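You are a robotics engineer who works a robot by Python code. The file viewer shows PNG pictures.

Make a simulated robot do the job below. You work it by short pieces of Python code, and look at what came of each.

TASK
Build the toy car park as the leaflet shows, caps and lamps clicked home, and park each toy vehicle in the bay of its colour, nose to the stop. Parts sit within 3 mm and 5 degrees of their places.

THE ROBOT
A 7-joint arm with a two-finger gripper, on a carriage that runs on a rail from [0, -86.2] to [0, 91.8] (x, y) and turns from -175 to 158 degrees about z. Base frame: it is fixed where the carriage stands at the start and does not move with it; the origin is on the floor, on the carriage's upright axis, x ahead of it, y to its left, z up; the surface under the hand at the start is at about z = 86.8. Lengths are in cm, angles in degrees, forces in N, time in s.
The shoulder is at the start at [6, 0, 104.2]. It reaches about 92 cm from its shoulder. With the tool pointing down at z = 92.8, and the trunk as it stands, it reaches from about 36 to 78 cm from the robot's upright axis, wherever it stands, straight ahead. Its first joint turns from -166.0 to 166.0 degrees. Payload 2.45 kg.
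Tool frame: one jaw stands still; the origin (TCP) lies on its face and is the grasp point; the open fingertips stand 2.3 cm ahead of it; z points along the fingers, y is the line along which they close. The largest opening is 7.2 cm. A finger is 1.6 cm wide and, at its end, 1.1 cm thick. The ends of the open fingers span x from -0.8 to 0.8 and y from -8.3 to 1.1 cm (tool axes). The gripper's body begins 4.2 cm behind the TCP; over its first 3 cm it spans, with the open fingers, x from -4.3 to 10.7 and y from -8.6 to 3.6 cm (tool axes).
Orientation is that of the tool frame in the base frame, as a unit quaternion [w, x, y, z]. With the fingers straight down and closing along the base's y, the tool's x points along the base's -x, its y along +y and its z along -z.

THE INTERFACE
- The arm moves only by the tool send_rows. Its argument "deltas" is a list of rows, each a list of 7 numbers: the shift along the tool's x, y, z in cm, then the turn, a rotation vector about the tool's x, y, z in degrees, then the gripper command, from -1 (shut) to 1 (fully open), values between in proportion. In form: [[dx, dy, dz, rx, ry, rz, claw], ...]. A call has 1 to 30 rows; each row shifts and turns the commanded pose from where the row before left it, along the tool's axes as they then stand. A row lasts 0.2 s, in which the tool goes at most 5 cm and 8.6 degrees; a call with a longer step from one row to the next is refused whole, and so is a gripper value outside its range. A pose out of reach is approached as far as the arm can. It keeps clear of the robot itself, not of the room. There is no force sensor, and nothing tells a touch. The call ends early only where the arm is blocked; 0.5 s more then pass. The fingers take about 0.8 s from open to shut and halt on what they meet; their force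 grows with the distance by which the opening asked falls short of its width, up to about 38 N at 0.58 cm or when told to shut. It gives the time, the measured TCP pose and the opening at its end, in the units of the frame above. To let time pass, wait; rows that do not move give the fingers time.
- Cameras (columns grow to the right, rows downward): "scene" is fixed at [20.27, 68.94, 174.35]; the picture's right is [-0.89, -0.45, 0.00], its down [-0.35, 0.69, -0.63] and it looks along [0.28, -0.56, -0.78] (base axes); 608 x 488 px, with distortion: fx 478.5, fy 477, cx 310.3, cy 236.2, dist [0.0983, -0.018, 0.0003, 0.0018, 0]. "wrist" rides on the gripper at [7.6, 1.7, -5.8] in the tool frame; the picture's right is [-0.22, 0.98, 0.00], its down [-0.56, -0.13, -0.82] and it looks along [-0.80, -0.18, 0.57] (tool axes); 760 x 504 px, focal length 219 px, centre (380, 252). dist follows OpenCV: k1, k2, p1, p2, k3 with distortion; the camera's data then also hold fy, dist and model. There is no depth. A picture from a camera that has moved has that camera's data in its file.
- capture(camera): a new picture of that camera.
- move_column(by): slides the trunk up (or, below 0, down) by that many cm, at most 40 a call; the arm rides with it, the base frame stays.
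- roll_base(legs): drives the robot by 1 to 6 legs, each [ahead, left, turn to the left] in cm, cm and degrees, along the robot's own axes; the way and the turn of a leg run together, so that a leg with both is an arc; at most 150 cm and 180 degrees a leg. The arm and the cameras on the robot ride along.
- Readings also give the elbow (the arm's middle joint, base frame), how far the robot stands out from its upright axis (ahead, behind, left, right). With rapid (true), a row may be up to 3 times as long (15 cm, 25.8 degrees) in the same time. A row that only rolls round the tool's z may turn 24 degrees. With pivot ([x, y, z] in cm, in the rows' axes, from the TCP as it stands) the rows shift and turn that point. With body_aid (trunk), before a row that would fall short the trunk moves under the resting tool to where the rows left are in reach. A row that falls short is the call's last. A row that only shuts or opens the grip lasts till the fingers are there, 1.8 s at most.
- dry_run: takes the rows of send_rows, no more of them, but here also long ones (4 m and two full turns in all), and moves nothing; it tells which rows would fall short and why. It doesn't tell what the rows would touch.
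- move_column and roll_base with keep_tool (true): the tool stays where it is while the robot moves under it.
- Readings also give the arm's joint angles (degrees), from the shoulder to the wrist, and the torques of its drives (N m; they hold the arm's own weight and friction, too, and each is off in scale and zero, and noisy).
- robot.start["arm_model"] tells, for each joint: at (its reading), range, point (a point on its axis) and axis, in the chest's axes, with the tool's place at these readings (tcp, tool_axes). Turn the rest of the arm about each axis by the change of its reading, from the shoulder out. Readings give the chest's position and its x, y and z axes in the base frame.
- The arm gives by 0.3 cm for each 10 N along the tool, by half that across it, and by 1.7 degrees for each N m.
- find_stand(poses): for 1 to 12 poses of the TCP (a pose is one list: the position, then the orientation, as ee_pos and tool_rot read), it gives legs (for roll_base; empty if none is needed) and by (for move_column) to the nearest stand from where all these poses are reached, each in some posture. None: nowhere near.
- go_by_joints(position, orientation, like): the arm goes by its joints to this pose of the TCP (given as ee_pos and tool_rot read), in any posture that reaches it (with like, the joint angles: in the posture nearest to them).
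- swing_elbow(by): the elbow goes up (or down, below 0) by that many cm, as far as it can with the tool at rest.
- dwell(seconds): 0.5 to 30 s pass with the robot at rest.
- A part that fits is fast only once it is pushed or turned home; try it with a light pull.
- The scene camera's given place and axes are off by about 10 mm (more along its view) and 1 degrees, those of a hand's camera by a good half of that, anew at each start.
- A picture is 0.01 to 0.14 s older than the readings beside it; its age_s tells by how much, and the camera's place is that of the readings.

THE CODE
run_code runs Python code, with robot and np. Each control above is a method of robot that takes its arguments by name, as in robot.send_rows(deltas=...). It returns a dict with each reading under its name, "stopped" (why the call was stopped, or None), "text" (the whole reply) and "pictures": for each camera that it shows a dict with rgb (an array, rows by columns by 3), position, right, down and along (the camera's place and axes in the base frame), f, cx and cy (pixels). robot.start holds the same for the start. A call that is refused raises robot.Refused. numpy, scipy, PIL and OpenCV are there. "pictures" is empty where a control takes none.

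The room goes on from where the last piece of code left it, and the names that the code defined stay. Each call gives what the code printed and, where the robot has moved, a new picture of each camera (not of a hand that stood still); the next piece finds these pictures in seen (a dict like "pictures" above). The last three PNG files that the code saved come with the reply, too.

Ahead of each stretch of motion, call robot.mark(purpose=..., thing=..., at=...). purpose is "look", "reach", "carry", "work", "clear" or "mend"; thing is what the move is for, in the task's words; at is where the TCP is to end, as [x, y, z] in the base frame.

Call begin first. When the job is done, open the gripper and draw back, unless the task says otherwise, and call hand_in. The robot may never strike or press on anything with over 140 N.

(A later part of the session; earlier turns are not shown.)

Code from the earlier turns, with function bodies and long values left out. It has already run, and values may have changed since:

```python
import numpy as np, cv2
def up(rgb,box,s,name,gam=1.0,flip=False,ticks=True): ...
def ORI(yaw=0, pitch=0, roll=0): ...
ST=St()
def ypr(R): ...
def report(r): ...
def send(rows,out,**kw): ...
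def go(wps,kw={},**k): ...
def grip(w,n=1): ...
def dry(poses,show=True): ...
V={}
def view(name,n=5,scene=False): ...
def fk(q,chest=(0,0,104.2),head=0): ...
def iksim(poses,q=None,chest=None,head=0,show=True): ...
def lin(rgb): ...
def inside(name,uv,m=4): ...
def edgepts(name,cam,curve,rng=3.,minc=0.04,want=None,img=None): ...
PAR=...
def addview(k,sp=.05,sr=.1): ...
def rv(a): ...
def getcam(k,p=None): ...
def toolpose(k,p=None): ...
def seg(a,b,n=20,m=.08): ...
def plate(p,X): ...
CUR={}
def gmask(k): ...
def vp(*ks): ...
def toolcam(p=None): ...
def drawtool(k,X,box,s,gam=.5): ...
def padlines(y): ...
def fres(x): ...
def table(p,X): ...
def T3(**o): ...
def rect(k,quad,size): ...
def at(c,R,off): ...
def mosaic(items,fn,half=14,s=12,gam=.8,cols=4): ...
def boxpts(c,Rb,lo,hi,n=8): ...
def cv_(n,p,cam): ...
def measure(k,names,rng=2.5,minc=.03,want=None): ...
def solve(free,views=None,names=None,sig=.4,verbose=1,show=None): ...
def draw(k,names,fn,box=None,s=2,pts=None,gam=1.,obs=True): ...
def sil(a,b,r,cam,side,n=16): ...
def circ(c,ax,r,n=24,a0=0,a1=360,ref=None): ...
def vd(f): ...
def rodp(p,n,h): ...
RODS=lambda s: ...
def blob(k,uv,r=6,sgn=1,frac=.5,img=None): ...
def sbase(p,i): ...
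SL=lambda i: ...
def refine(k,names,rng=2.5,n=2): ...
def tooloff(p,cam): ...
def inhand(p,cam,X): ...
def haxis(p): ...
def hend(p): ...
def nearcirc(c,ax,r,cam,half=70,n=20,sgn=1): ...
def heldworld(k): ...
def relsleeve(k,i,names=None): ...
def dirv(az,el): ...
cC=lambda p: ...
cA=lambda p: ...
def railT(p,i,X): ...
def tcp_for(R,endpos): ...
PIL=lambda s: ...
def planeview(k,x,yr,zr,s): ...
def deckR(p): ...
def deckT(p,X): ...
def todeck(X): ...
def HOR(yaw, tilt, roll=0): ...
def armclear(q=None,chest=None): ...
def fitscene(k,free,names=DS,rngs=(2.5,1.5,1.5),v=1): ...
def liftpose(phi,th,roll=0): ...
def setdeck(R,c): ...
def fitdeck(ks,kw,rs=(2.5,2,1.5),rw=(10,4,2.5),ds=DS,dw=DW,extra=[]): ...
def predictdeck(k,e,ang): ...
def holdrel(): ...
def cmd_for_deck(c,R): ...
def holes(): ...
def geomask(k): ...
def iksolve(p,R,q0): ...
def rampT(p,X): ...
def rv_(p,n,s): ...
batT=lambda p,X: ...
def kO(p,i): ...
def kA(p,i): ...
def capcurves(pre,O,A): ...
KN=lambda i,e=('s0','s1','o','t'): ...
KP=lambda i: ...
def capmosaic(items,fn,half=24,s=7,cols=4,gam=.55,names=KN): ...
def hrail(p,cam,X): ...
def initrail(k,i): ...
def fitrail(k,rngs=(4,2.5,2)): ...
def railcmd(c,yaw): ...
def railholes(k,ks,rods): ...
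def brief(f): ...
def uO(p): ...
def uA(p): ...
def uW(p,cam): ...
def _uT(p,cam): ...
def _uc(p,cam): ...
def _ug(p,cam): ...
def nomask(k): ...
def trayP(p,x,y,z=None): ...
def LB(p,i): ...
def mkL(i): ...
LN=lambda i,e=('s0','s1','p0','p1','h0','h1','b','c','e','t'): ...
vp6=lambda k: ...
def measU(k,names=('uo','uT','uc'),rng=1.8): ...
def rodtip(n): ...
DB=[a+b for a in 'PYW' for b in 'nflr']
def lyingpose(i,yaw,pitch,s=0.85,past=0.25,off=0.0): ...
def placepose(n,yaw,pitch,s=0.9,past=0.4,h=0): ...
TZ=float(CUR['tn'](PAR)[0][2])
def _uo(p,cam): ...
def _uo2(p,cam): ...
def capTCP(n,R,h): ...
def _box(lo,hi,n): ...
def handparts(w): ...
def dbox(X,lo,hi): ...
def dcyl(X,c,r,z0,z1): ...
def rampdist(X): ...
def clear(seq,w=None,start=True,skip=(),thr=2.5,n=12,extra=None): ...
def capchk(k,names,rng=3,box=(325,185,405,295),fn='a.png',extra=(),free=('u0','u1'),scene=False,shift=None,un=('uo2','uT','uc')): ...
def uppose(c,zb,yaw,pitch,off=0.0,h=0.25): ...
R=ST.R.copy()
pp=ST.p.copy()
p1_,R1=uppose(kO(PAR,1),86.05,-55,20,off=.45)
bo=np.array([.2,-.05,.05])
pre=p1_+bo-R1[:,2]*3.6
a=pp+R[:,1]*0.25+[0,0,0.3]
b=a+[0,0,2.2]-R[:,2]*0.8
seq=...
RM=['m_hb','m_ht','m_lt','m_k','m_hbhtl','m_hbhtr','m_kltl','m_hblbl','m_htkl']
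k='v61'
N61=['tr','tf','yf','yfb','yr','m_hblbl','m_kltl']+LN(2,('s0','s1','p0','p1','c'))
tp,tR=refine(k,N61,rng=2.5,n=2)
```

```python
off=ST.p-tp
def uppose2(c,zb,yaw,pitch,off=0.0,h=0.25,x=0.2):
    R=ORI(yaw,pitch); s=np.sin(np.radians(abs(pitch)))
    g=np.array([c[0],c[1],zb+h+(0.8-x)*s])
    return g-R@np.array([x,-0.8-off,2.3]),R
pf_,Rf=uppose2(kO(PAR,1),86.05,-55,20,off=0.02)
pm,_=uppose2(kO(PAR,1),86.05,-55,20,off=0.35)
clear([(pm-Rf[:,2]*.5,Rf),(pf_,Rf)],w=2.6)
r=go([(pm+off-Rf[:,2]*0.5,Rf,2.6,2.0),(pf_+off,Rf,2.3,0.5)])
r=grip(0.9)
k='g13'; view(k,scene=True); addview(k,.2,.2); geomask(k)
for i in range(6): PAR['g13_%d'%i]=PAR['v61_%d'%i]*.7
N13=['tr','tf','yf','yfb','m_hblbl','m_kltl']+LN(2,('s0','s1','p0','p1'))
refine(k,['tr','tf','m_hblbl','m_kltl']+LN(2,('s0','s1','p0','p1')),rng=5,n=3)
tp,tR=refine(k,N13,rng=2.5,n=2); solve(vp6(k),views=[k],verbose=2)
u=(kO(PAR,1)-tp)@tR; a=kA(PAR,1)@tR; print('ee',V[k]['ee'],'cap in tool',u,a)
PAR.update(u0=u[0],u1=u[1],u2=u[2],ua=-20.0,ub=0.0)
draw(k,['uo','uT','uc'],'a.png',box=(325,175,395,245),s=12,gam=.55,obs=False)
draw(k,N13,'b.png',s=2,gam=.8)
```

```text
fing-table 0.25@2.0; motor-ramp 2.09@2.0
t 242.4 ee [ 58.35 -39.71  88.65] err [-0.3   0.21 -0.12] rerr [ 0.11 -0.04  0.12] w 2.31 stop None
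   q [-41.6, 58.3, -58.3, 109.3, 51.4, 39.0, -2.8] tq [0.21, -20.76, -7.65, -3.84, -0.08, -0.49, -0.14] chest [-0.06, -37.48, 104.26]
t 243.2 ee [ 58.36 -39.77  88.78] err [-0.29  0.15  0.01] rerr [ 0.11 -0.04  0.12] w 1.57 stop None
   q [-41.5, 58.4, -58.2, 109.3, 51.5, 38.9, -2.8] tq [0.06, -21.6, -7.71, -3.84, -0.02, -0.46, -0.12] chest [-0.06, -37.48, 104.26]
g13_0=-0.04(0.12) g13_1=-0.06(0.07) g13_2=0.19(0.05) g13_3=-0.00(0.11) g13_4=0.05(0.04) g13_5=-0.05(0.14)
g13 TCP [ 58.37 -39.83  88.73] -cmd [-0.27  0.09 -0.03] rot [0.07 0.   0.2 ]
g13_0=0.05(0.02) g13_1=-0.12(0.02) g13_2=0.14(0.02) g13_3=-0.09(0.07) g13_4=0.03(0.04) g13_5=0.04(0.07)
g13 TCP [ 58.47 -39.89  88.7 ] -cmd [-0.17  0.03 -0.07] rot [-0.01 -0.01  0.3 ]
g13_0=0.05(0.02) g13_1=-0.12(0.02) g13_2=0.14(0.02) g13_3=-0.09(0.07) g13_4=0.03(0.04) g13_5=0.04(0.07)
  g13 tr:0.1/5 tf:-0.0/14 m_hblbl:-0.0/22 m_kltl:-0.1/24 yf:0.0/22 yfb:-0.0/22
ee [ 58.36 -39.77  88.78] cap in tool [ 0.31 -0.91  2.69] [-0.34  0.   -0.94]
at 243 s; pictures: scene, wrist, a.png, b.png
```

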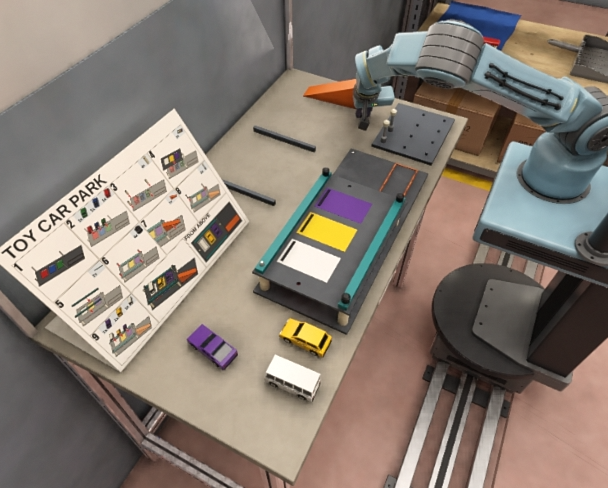

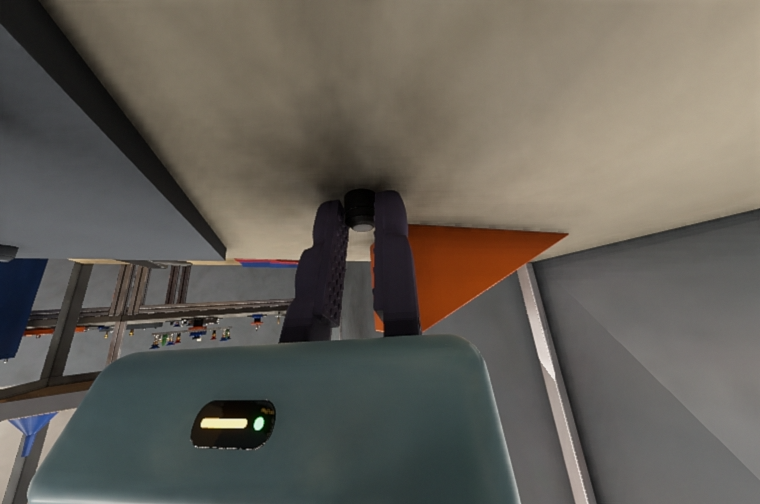

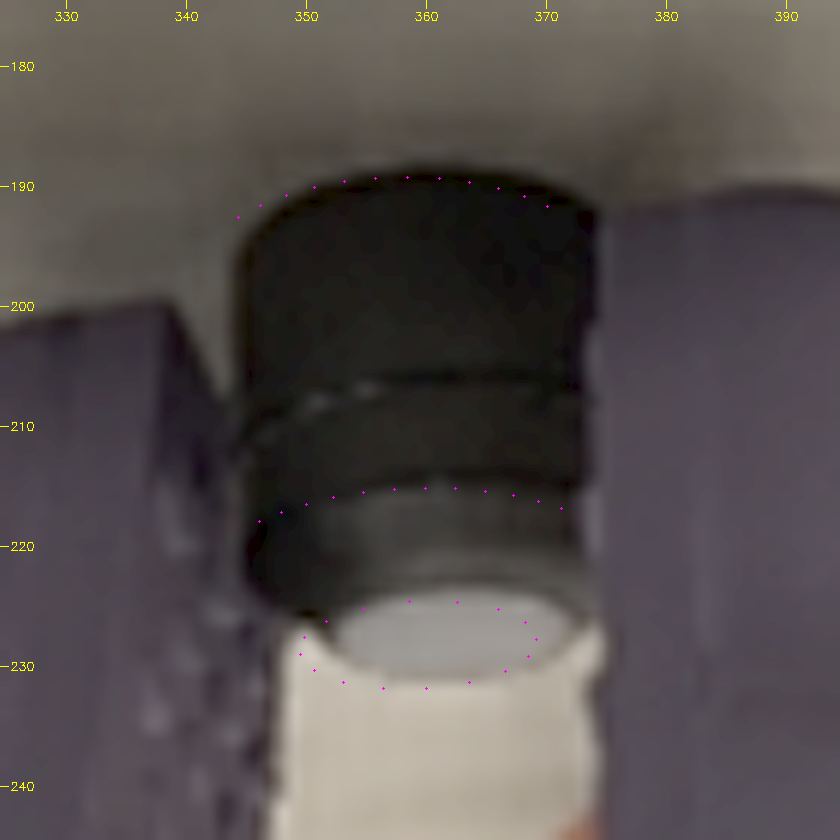

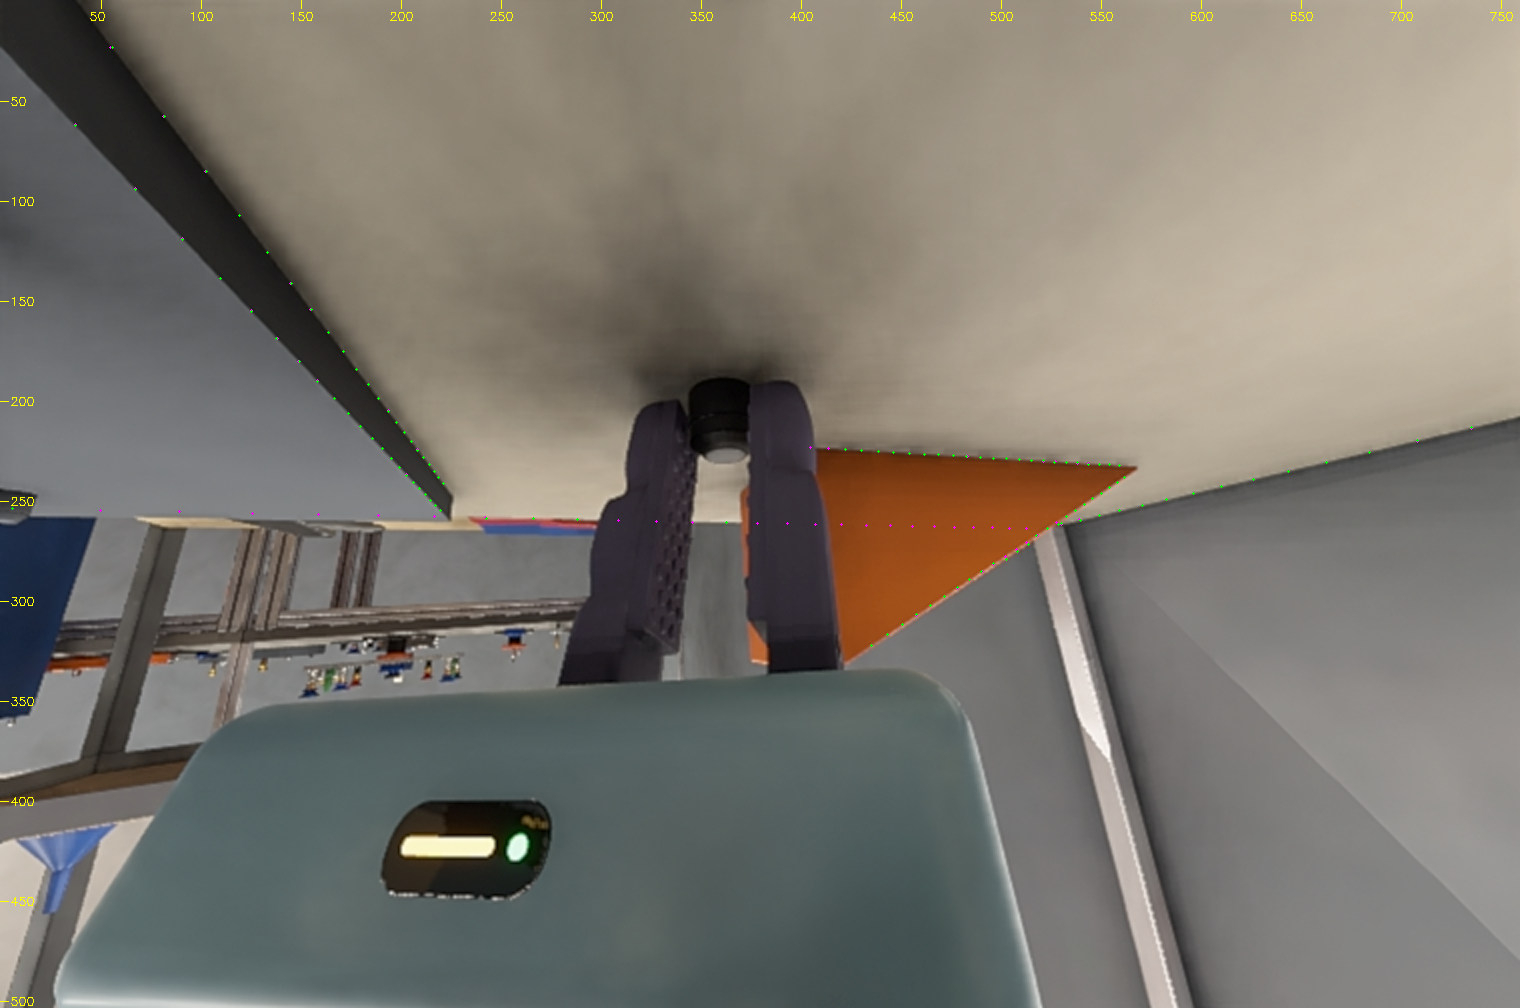

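```python
k='g13'
PAR['u1']=-0.79
for _ in range(3):
    measU(k,('uo','uT','uc'),rng=2.0); solve(['u0','u1'],views=[k],names=['uo','uT','uc'],verbose=2 if _==2 else 0)
print(uW(PAR,getcam(k)))
sv=dict(PAR); solve(['u0','u1','ua'],views=[k],names=['uo','uT','uc'],verbose=2); print(uW(PAR,getcam(k))); PAR.update(sv)
Rp=ORI(40,20); bo=np.array([.25,-.05,.1])
hov=capTCP('B',Rp,2.3)+bo; print(hov)
seq=[(ST.p+[0,0,6.5],ST.R,None),((58,-28,101),ORI(-35,20),None),((54,0,102.5),ORI(12,20),None),(hov+[-1,-4,1.2],ORI(37,20),None),(hov,Rp,None)]
iksim([s[:2] for s in seq]); clear(seq+[(hov-[0,0,2.3],Rp)],skip=('capB',))
robot.mark(purpose='carry',thing='cap',at=list(np.round(hov-[0,0,2.3],2)))
r=go(seq)
k='v62'; view(k,scene=True); V['S19']=dict(rgb=V[k]['scene']); addview(k,.2,.2); geomask(k)
draw(k,DB+['dl','df','lh2','tipB','tl','tf','uo','uT'],'a.png',s=2,obs=False,gam=.8)
```

```text
u0=0.32(0.01) u1=-0.76(0.01)
  g13 uo:-0.3/11 uT:-0.2/15 uc:0.5/5
(array([ 58.21, -40.84,  86.06]), array([-0.,  0.,  1.]))
u0=0.37(0.02) u1=-0.77(0.01) ua=-22.58(0.76)
  g13 uo:-0.1/11 uT:-0.5/15 uc:0.1/5
(array([ 58.18, -40.8 ,  86.05]), array([ 0.03, -0.04,  1.  ]))
[52.72 22.94 99.84]
[ 58.65 -39.92  95.27] [-55.  20.   0.] q [-45.  54. -65. 107.  41.  47.   0.] elb [ 32. -16. 127.] err 0.0 
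[ 58. -28. 101.] [-35.  20.   0.] q [-58.  47. -67. 106.  32.  50.  -3.] elb [ 25. -13. 131.] err 0.0 
[ 54.    0.  102.5] [12. 20. -0.] q [-72.  46. -53.  90.  27.  52. -16.] elb [ 18.  -9. 131.] err 0.0 
[ 51.72  18.94 101.04] [37. 20.  0.] q [-69.  59. -44.  56.  21.  66. -22.] elb [ 21.  -4. 123.] err 0.0 
[52.72 22.94 99.84] [40. 20.  0.] q [-65.  67. -43.  39.  18.  75. -21.] elb [ 24.  -4. 118.] err 0.0 
fing-table 0.28@0.0; fing-railF 0.30@6.0; fing-deck 1.49@6.0; motor-ramp 2.03@0.0
t 247.9 ee [52.4  23.08 99.75] err [-0.32  0.14 -0.09] rerr [0.07 0.28 0.19] w 1.57 stop None
   q [-64.8, 66.6, -41.5, 38.6, 17.1, 74.6, -20.7] tq [-0.01, -30.83, -4.09, -6.9, -0.03, -0.53, -0.11] chest [-0.05, -37.47, 104.25]
at 248 s; pictures: scene, wrist, a.png
```

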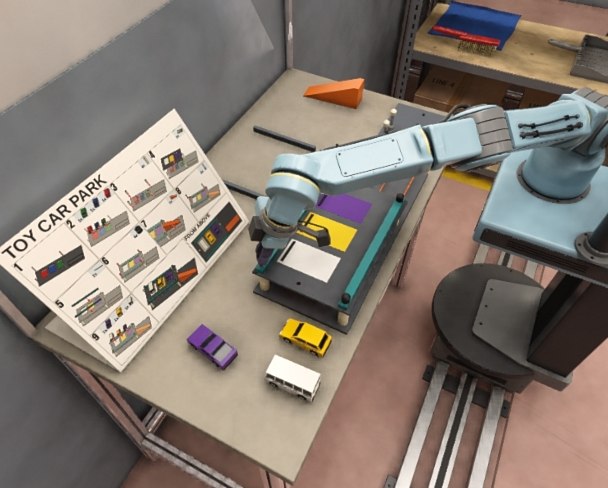

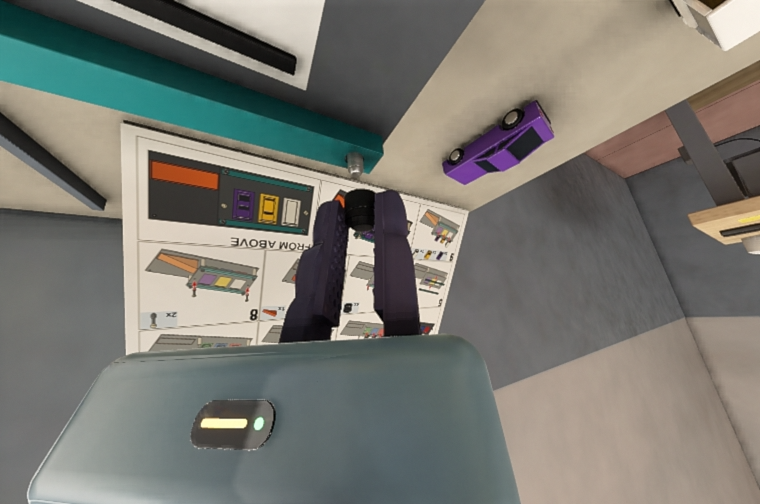

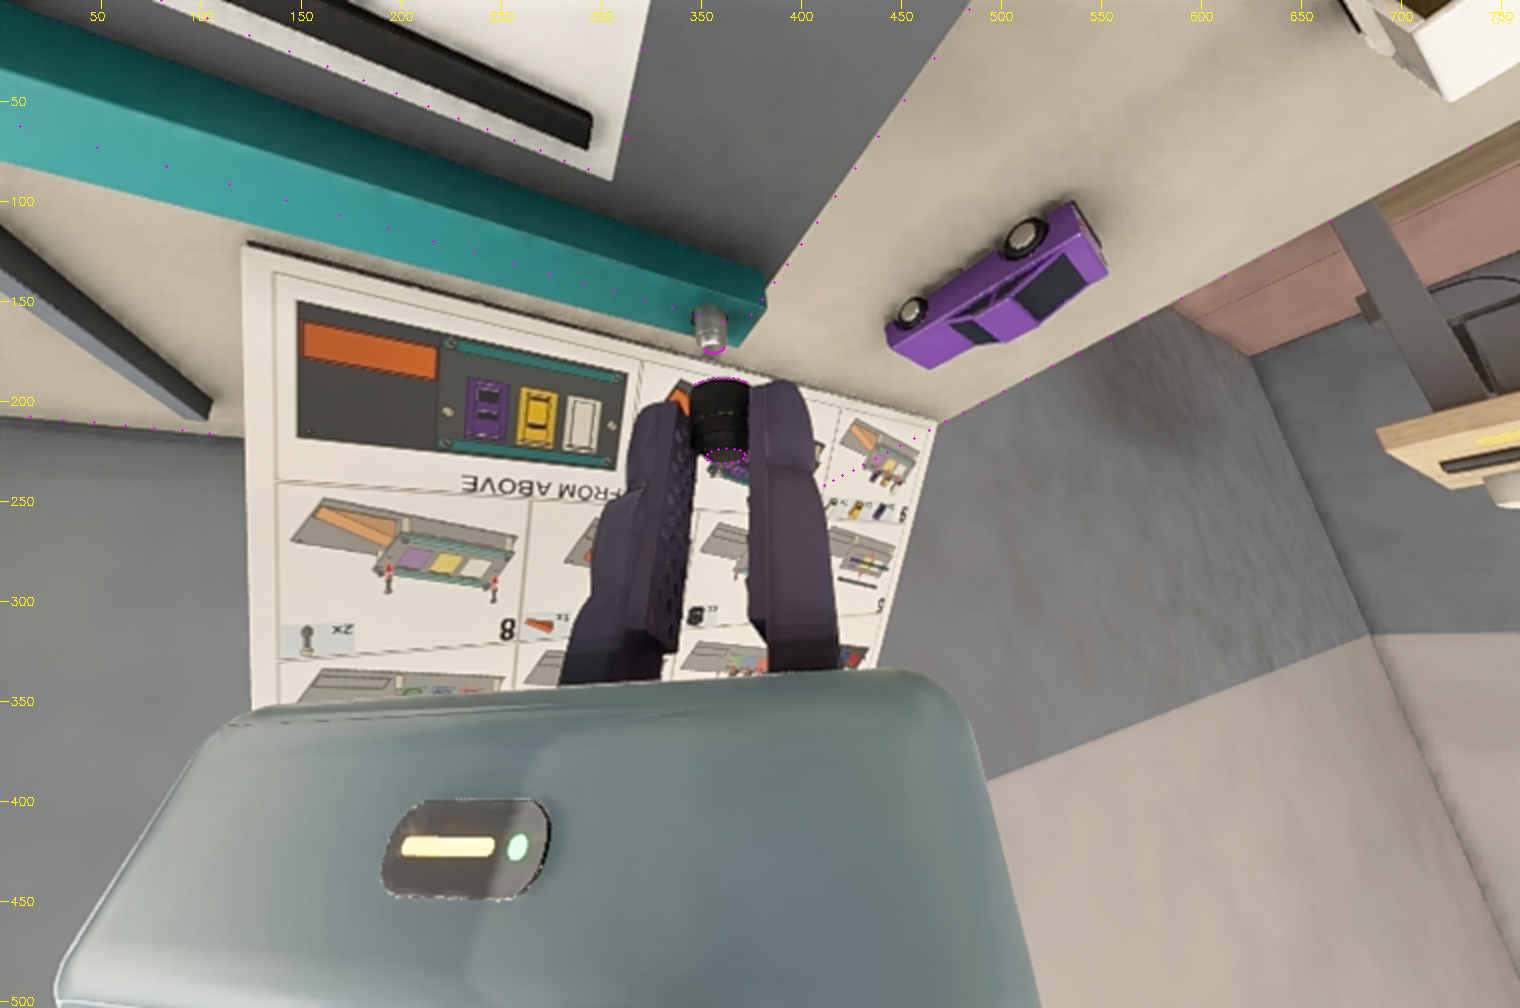

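```python
PAR.update(Fx0=53.45,Fx1=53.45,Nx0=35.45,Nx1=35.45,RW=1.8,RZt=94.81,Fy0=-7.6,Fy1=24.2,Ny0=-7.6,Ny1=24.2)
def railpt(p,n,s,e,z): return np.array([p[n+'x%d'%e]+s*p['RW']/2,p[n+'y%d'%e],z])
def mkR(n):
    CUR[n+'_tn']=lambda p: seg(railpt(p,n,-1,0,p['RZt']),railpt(p,n,-1,1,p['RZt']),40)
    CUR[n+'_tf']=lambda p: seg(railpt(p,n,1,0,p['RZt']),railpt(p,n,1,1,p['RZt']),40)
    CUR[n+'_bn']=lambda p: seg(railpt(p,n,-1,0,93.61),railpt(p,n,-1,1,93.61),40)
    CUR[n+'_bf']=lambda p: seg(railpt(p,n,1,0,93.61),railpt(p,n,1,1,93.61),40)
    CUR[n+'_e1']=lambda p: seg(railpt(p,n,-1,1,p['RZt']),railpt(p,n,1,1,p['RZt']),8)
    CUR[n+'_e0']=lambda p: seg(railpt(p,n,-1,0,p['RZt']),railpt(p,n,1,0,p['RZt']),8)
mkR('F');mkR('N')
RV={'v46':['N_tn','N_tf','N_bn','N_e0','F_bn','F_tn','F_tf'],'v56':['N_tn','N_tf','N_bn','N_e1','F_bn','F_tn','F_tf'],'v58':['N_tn','N_tf','N_bn','F_bn','F_tn','F_tf'],
    'v51':['N_tn','N_tf','N_bf','F_tn','F_tf'],'v53':['N_tn','N_tf','N_bf','F_tn','F_tf']}
RP=['Fx0','Fx1','Nx0','Nx1','RW','RZt','Ny0','Ny1']
for it in range(3):
    for kk,nm in RV.items(): measure(kk,nm,rng=3 if it==0 else 2)
    solve(RP,views=list(RV),names=[n for n in CUR if n[:2] in('F_','N_')],verbose=2 if it==2 else 0)
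PAR['Fy0']=PAR['Ny0'];PAR['Fy1']=PAR['Ny1']
k='v62'
def rodsil(n):
    for sd,t in((1,'1'),(-1,'0')):
        CUR['tp%s%s'%(n,t)]=vd(lambda p,cam,sd=sd: sil(rodp(p,n,p['rh']-.85),rodp(p,n,p['rh']-.3),p['rr'],cam,sd,6))
for n_ in 'ABCD': rodsil(n_)
N62=['Wf','Wl','dl','tl','tf','F_tn','F_tf','F_bn','tipB','tpB0','tpB1']
refine(k,['Wf','Wl','dl','tl','tf','F_tf','F_bn'],rng=4,n=3)
tp,tR=refine(k,N62,rng=2,n=2); solve(vp6(k),views=[k],verbose=2); print(V[k]['ee'])
for _ in range(3):
    measU(k,('uo','uc'),rng=2.0); solve(['u0','u1'],views=[k],names=['uo','uc'],verbose=2 if _==2 else 0)
O,A=uW(PAR,getcam(k)); print('cap bottom',O,A,'rod',rodtip('B'))
draw(k,N62+['F_e1','uo','uT','uc'],'a.png',box=(325,135,405,245),s=10,gam=.7)
draw(k,N62,'b.png',box=(0,0,760,260),s=2,gam=.8)
```

```text
Fx0=53.52(0.01) Fx1=53.56(0.01) Nx0=35.43(0.01) Nx1=35.54(0.01) RW=1.78(0.00) RZt=94.78(0.00) Ny0=-7.46(0.01) Ny1=24.11(0.01)
  v46 N_tn:0.1/23 N_tf:-0.1/24 N_bn:-0.4/25 N_e0:-0.0/8 F_bn:-0.2/36 F_tn:0.2/38 F_tf:-0.2/37
  v56 N_tn:-0.0/24 N_tf:-0.1/25 N_bn:-0.2/26 N_e1:-0.0/8 F_bn:-0.2/40 F_tn:0.2/40 F_tf:-0.1/40
  v58 N_tn:0.1/20 N_tf:0.1/23 N_bn:-0.1/22 F_bn:0.0/40 F_tn:0.3/34 F_tf:0.1/33
  v51 N_tn:0.3/37 N_tf:0.1/38 N_bf:0.4/38 F_tn:0.1/34 F_tf:-0.3/31
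  v53 N_tn:0.2/36 N_tf:0.1/40 N_bf:0.2/38 F_tn:0.1/36 F_tf:-0.0/34
v62_0=-0.05(0.01) v62_1=0.04(0.01) v62_2=0.06(0.02) v62_3=0.01(0.03) v62_4=0.14(0.04) v62_5=0.11(0.09)
v62 TCP [52.41 23.18 99.81] -cmd [-0.3   0.24 -0.02] rot [0.   0.38 0.25]
v62_0=-0.06(0.02) v62_1=0.03(0.01) v62_2=0.08(0.02) v62_3=-0.00(0.03) v62_4=0.14(0.04) v62_5=-0.06(0.06)
v62 TCP [52.42 23.15 99.84] -cmd [-0.3   0.21 -0.  ] rot [-0.01  0.37  0.08]
v62_0=-0.06(0.02) v62_1=0.03(0.01) v62_2=0.08(0.02) v62_3=-0.00(0.03) v62_4=0.14(0.04) v62_5=-0.06(0.06)
  v62 Wf:-0.7/13 Wl:-0.9/3 dl:-0.1/9 tl:-0.0/17 tf:-0.0/7 F_tf:0.1/15 F_bn:-0.0/13 F_tn:0.2/14 tipB:-0.9/7 tpB0:0.1/6 tpB1:0.0/5
[52.4  23.08 99.75]
u0=0.32(0.01) u1=-0.76(0.02)
  v62 uo:-0.0/11 uc:0.7/3
cap bottom [53.37 22.96 97.19] [0.01 0.   1.  ] rod [53.43 22.8  95.76]
at 248 s; pictures: a.png, b.png
```

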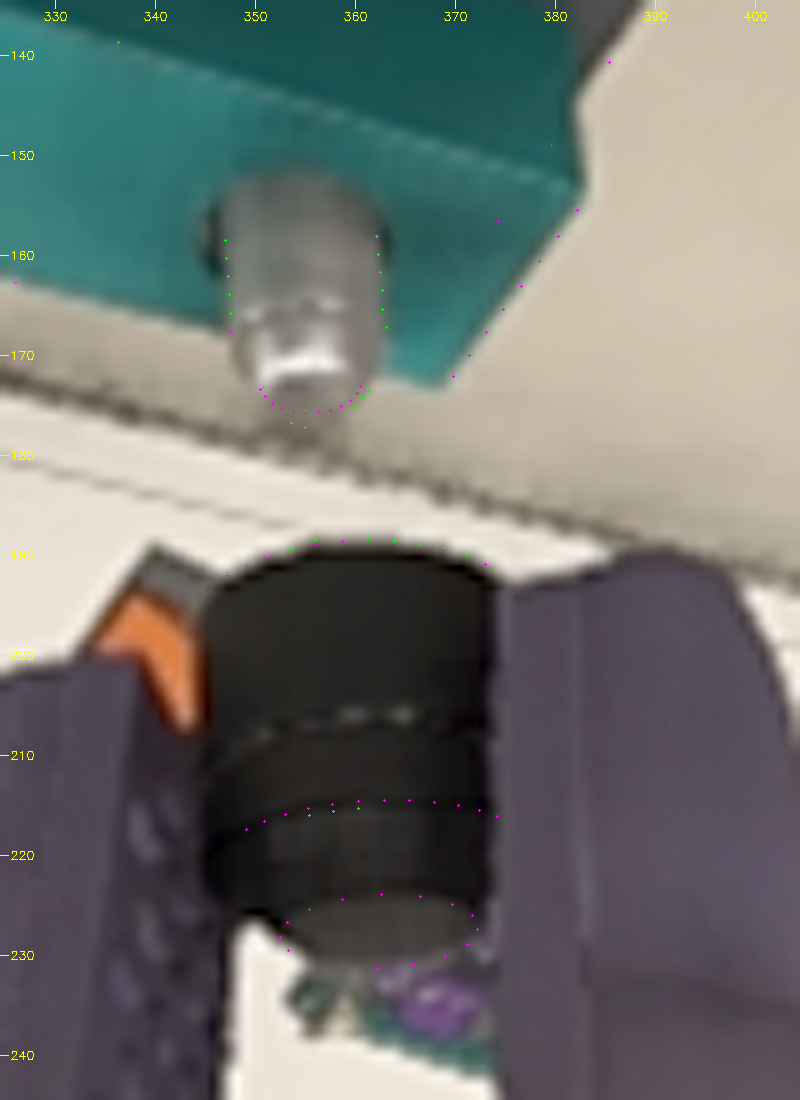

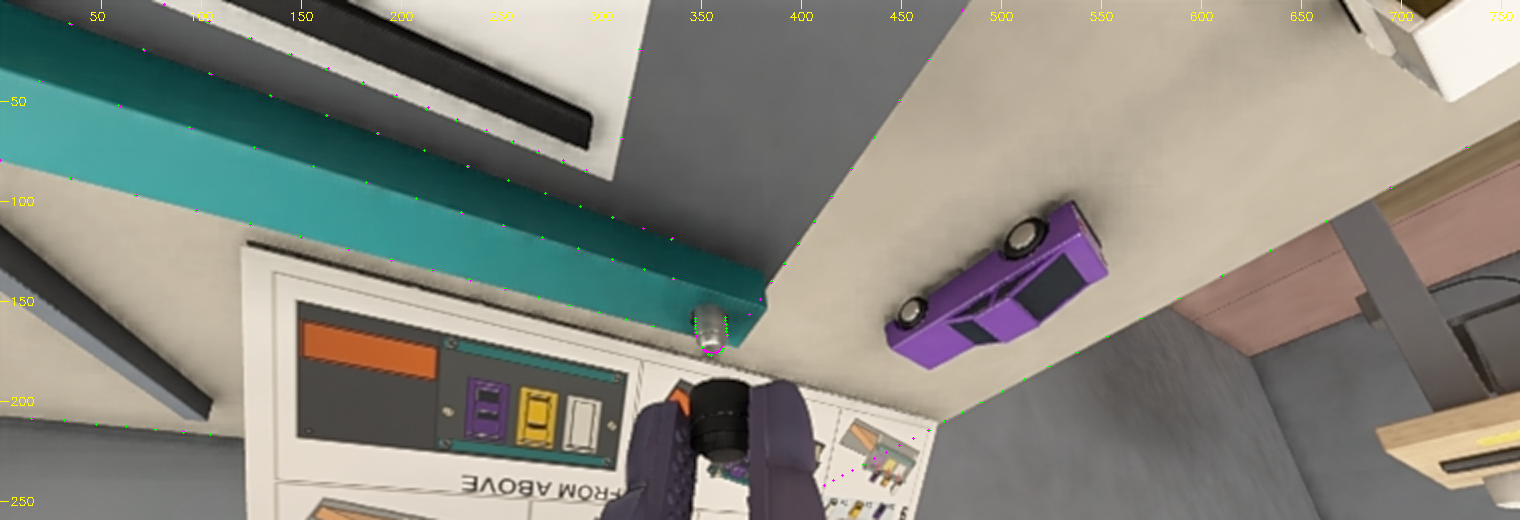

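```python
p0=ST.p.copy(); R=ST.R.copy()
d=np.array([0.08,-0.14,0])
r=go([(p0+d-[0,0,1.0],R,None,0.7),(p0+d-[0,0,1.92],R,None,0.3)])
N63=['Wf','dl','tl','tf','F_tn','F_tf','F_bn']
O=capchk('v63',N63,rng=4,un=('uo','uT','uc'),box=(325,135,405,245))
```

```text
t 249.3 ee [52.57 22.94 97.83] err [-0.23  0.14 -0.09] rerr [0.13 0.42 0.21] w 1.57 stop None
   q [-65.2, 67.1, -40.7, 41.1, 18.2, 71.4, -20.5] tq [-0.06, -30.17, -4.68, -7.07, -0.05, -0.56, -0.06] chest [-0.05, -37.48, 104.25]
v63_0=-0.01(0.02) v63_1=0.00(0.02) v63_2=0.22(0.02) v63_3=-0.13(0.03) v63_4=0.11(0.04) v63_5=0.06(0.08)
v63 TCP [52.43 22.98 97.99] -cmd [-0.37  0.18  0.07] rot [0.03 0.41 0.29]
v63_0=-0.01(0.02) v63_1=0.00(0.02) v63_2=0.22(0.02) v63_3=-0.13(0.03) v63_4=0.11(0.04) v63_5=0.06(0.08)
  v63 Wf:-0.4/14 dl:-0.0/12 tl:0.0/16 tf:-0.1/7 F_tf:-0.1/15 F_tn:0.5/13 F_bn:0.2/11
u0=0.32(0.01) u1=-0.77(0.01)
  v63 uo:-0.2/11 uT:0.2/14 uc:0.8/4
cap bottom [53.38 22.8  95.34] axis [ 0.01 -0.    1.  ] ee [52.57 22.94 97.83]
at 249 s; pictures: scene, wrist, a.png
```

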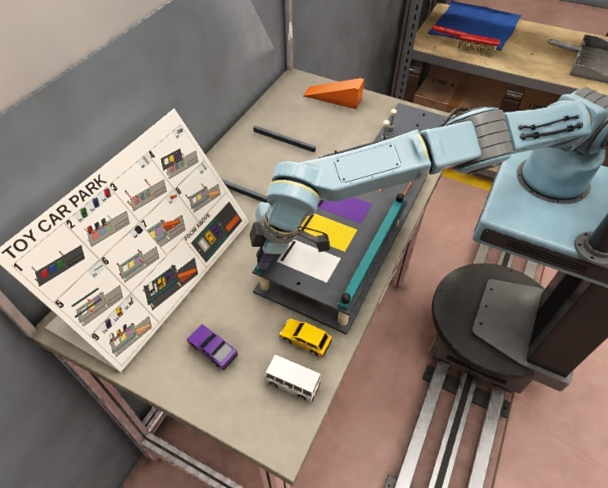

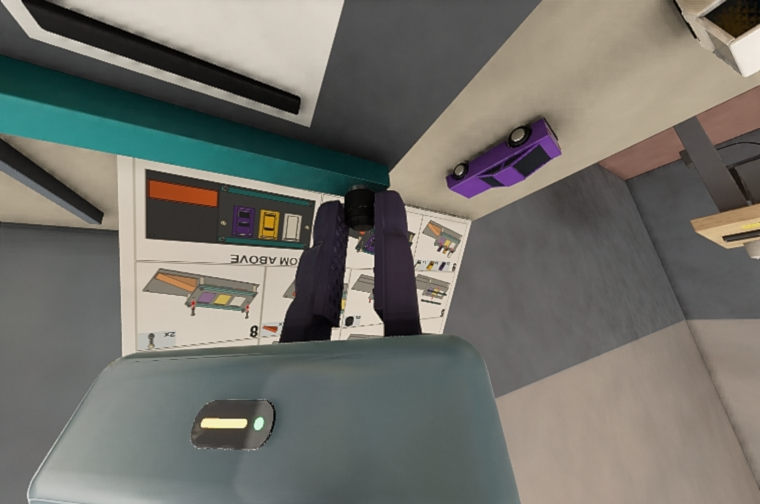

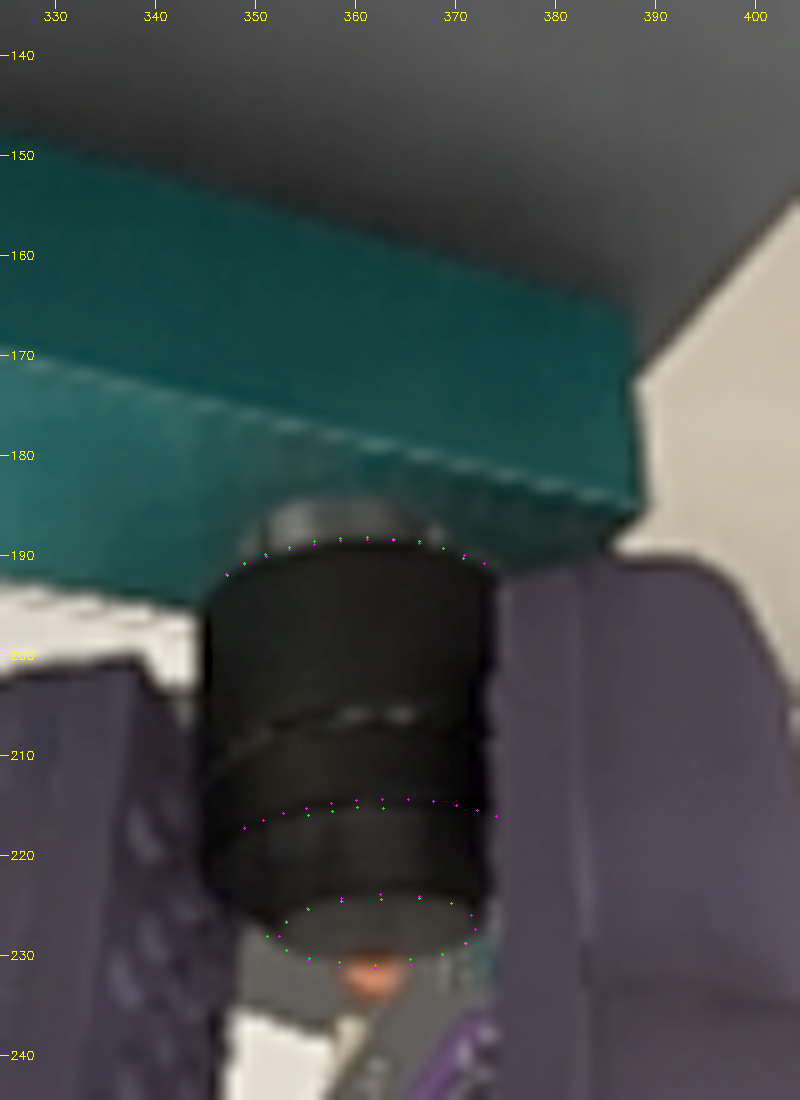

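```python
p1=ST.p.copy()
robot.mark(purpose='work',thing='cap',at=list(np.round(p1-[0,0,.42],2)))
r=go([(p1+[0.03,0,-0.95],R,None,0.24)])
O=capchk('v64',N63,rng=4,un=('uo','uT','uc'),box=(325,135,405,245),free=('u2','u1'))
```

```text
t 250.7 ee [52.42 22.98 97.5 ] err [-0.41  0.18  0.53] rerr [0.13 0.06 0.28] w 1.57 stop None
   q [-65.4, 67.2, -40.5, 41.6, 18.5, 70.3, -20.2] tq [-0.23, -22.98, -2.96, -3.92, 0.15, -0.54, -0.1] chest [-0.12, -37.66, 104.21]
v64_0=-0.07(0.02) v64_1=-0.03(0.02) v64_2=0.18(0.02) v64_3=-0.04(0.03) v64_4=0.15(0.04) v64_5=-0.04(0.08)
v64 TCP [52.38 22.96 97.64] -cmd [-0.44  0.16  0.67] rot [0.1  0.08 0.35]
v64_0=-0.07(0.02) v64_1=-0.03(0.02) v64_2=0.18(0.02) v64_3=-0.04(0.03) v64_4=0.15(0.04) v64_5=-0.04(0.08)
  v64 Wf:-0.5/14 dl:-0.1/11 tl:0.1/18 tf:-0.1/7 F_tn:0.5/13 F_tf:-0.1/14 F_bn:0.2/11
u2=2.70(0.01) u1=-0.77(0.02)
  v64 uo:-0.2/11 uT:0.3/15 uc:1.0/4
cap bottom [53.35 22.78 94.99] axis [ 0. -0.  1.] ee [52.42 22.98 97.5 ]
at 251 s; pictures: scene, wrist, a.png
```

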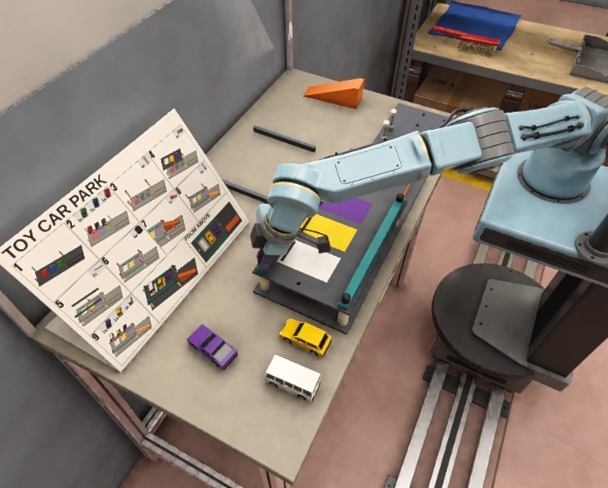

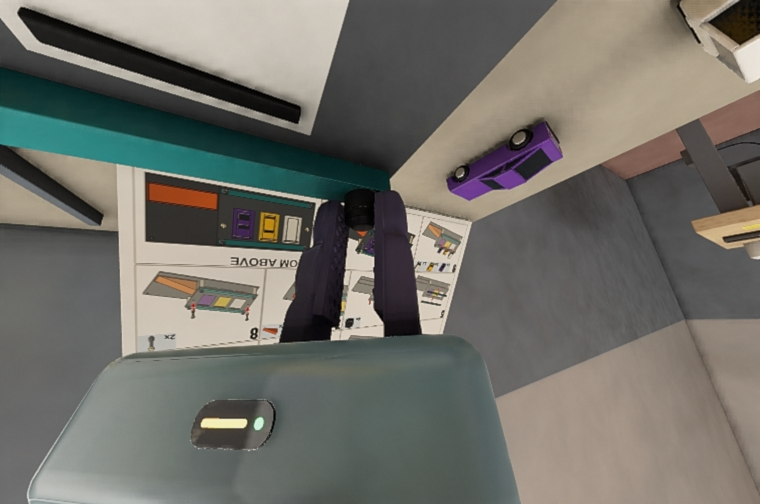

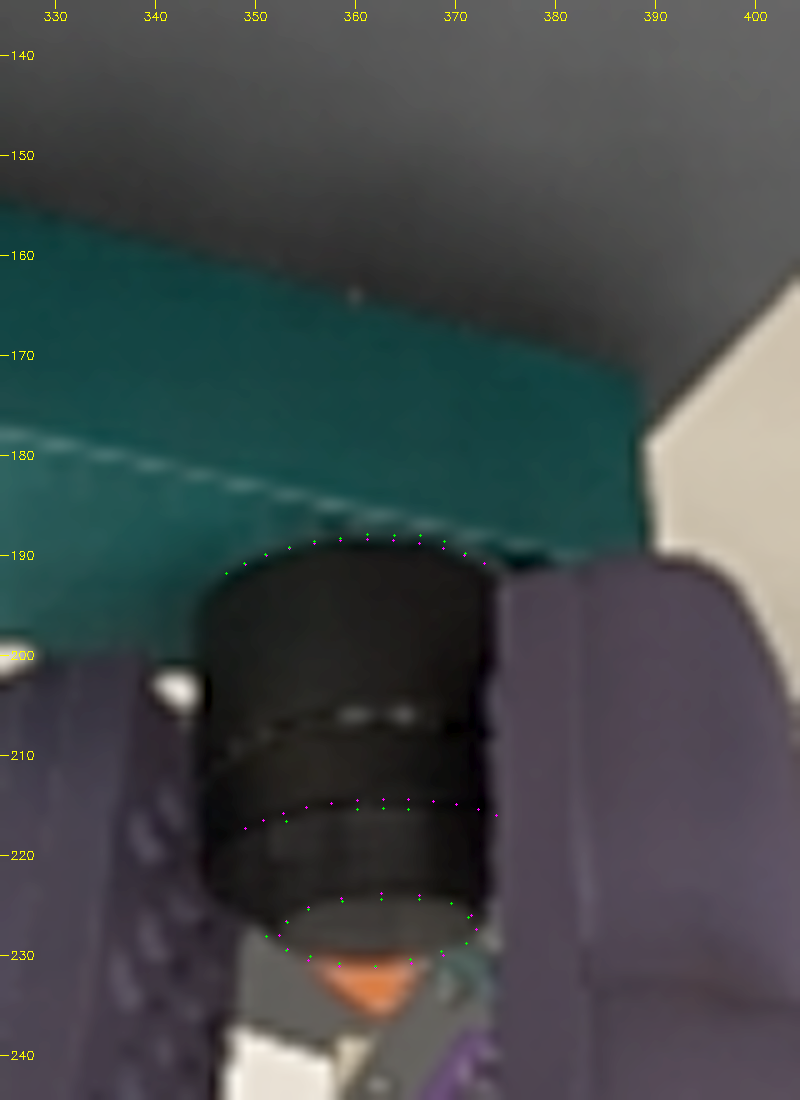

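```python
pp=ST.p.copy(); seatz=97.6
r=go([(np.array([pp[0],pp[1],seatz+0.3]),R,None,0.3)])
O=capchk('v65',N63,rng=4,un=('uo','uT','uc'),box=(325,135,405,245),free=('u2','u1'))
```

```text
t 252.0 ee [52.45 22.99 97.52] err [-0.38  0.19 -0.38] rerr [-0.18  0.31  0.16] w 1.57 stop None
   q [-65.1, 67.3, -40.4, 41.0, 18.0, 71.3, -20.3] tq [1.12, -32.91, -5.22, -8.7, 0.02, -1.24, -0.07] chest [-0.05, -37.55, 104.18]
v65_0=0.02(0.02) v65_1=-0.01(0.02) v65_2=0.09(0.02) v65_3=-0.07(0.03) v65_4=0.18(0.04) v65_5=0.03(0.09)
v65 TCP [52.41 22.96 97.65] -cmd [-0.41  0.16 -0.25] rot [-0.19  0.45  0.23]
v65_0=0.02(0.02) v65_1=-0.01(0.02) v65_2=0.09(0.02) v65_3=-0.07(0.03) v65_4=0.18(0.04) v65_5=0.03(0.09)
  v65 Wf:-0.5/14 dl:-0.1/11 tl:0.1/17 tf:-0.1/7 F_tn:0.5/13 F_tf:-0.1/14 F_bn:0.3/11
u2=2.72(0.01) u1=-0.74(0.02)
  v65 uo:-0.2/10 uT:0.2/14
cap bottom [53.35 22.79 94.98] axis [0.01 0.   1.  ] ee [52.45 22.99 97.52]
at 252 s; pictures: scene, wrist, a.png
```

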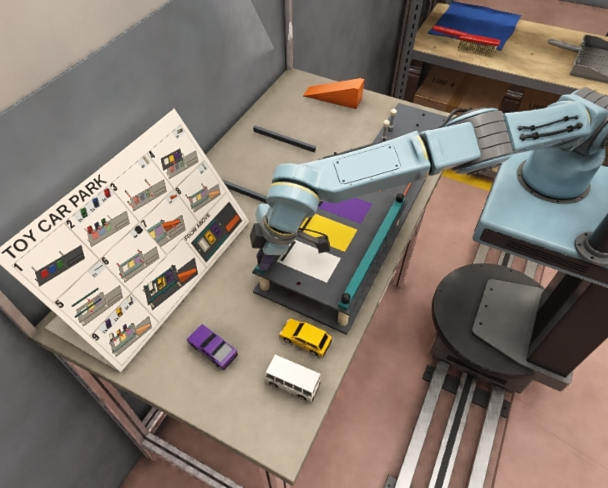

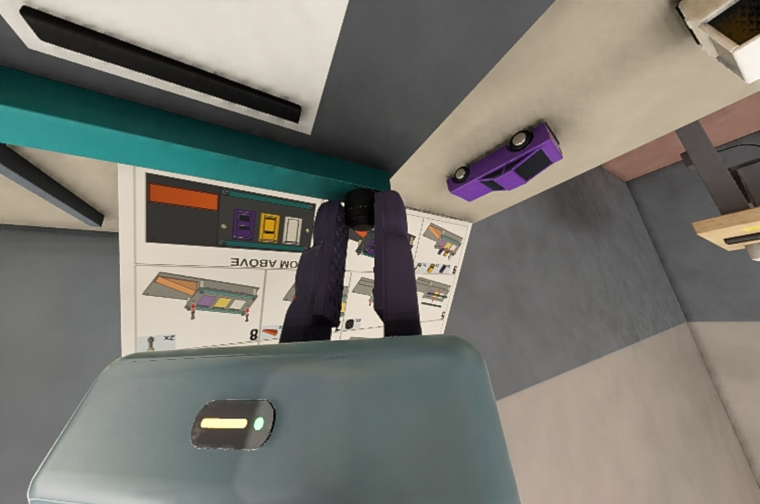

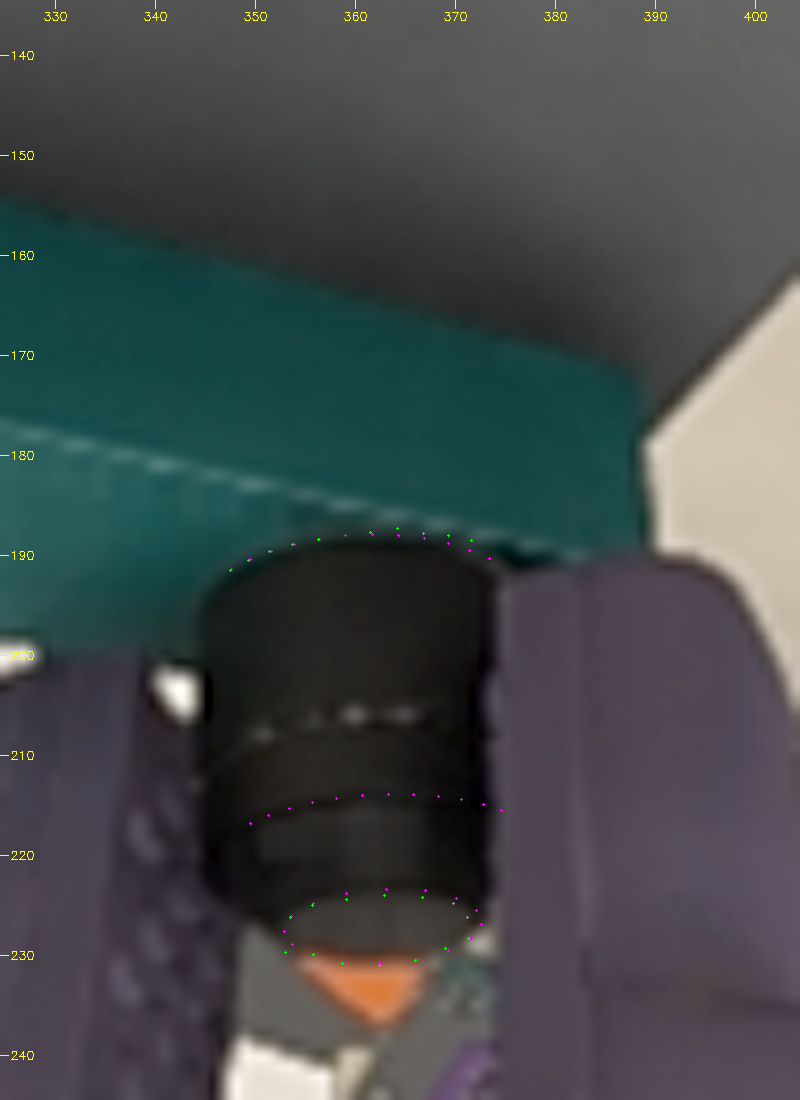

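```python
PAR.update(oX0=36.8,oX1=42.2,oY0=-25.6,oY1=-8.3,oW=0.3,oH=0.25,oA=0.0)
def oP(p,x,y,z):
    c=np.array([39.5,-17]); a=np.radians(p['oA']); d=np.array([x,y])-c
    return np.array([c[0]+d[0]*np.cos(a)-d[1]*np.sin(a),c[1]+d[0]*np.sin(a)+d[1]*np.cos(a),p['pz']+z])
def barsil(p,cam,which,side):
    # which: n,f (bars along y) ; r,l (bars along x); side +1: the high-coordinate silhouette
    w=p['oW'];h=p['oH']
    if which in 'nf':
        lo,hi=(p['oX0']-w,p['oX0']) if which=='n' else (p['oX1'],p['oX1']+w); cc=cam.pos[0]
    else:
        lo,hi=(p['oY0']-w,p['oY0']) if which=='r' else (p['oY1'],p['oY1']+w); cc=cam.pos[1]
    e=hi if side>0 else lo
    z=0 if (cc-e)*side>0 else h
    if which in 'nf': return seg(oP(p,e,p['oY0']+.6,z),oP(p,e,p['oY1']-.6,z),24)
    return seg(oP(p,p['oX0']+.3,e,z),oP(p,p['oX1']-.3,e,z),12)
ON=[]
for wh in 'nfrl':
    for sd,t in((1,'1'),(-1,'0')):
        CUR['o'+wh+t]=vd(lambda p,cam,wh=wh,sd=sd: barsil(p,cam,wh,sd)); ON.append('o'+wh+t)
c=getcam('v55')
for uv in [(450,185),(552,168),(449,288),(493,286)]: print(c.onz(np.array([uv],float),86.9))
draw('v55',ON,'a.png',box=(420,140,580,310),s=6,gam=.8,obs=False)
draw('v45',ON,'b.png',box=(600,0,760,180),s=6,gam=.8,obs=False)
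```

```text
[[ 42.12 -25.36  86.9 ]]
[[ 36.29 -25.2   86.9 ]]
[[41.75 -8.65 86.9 ]]
[[36.45 -7.86 86.9 ]]
at 252 s; pictures: a.png, b.png
```

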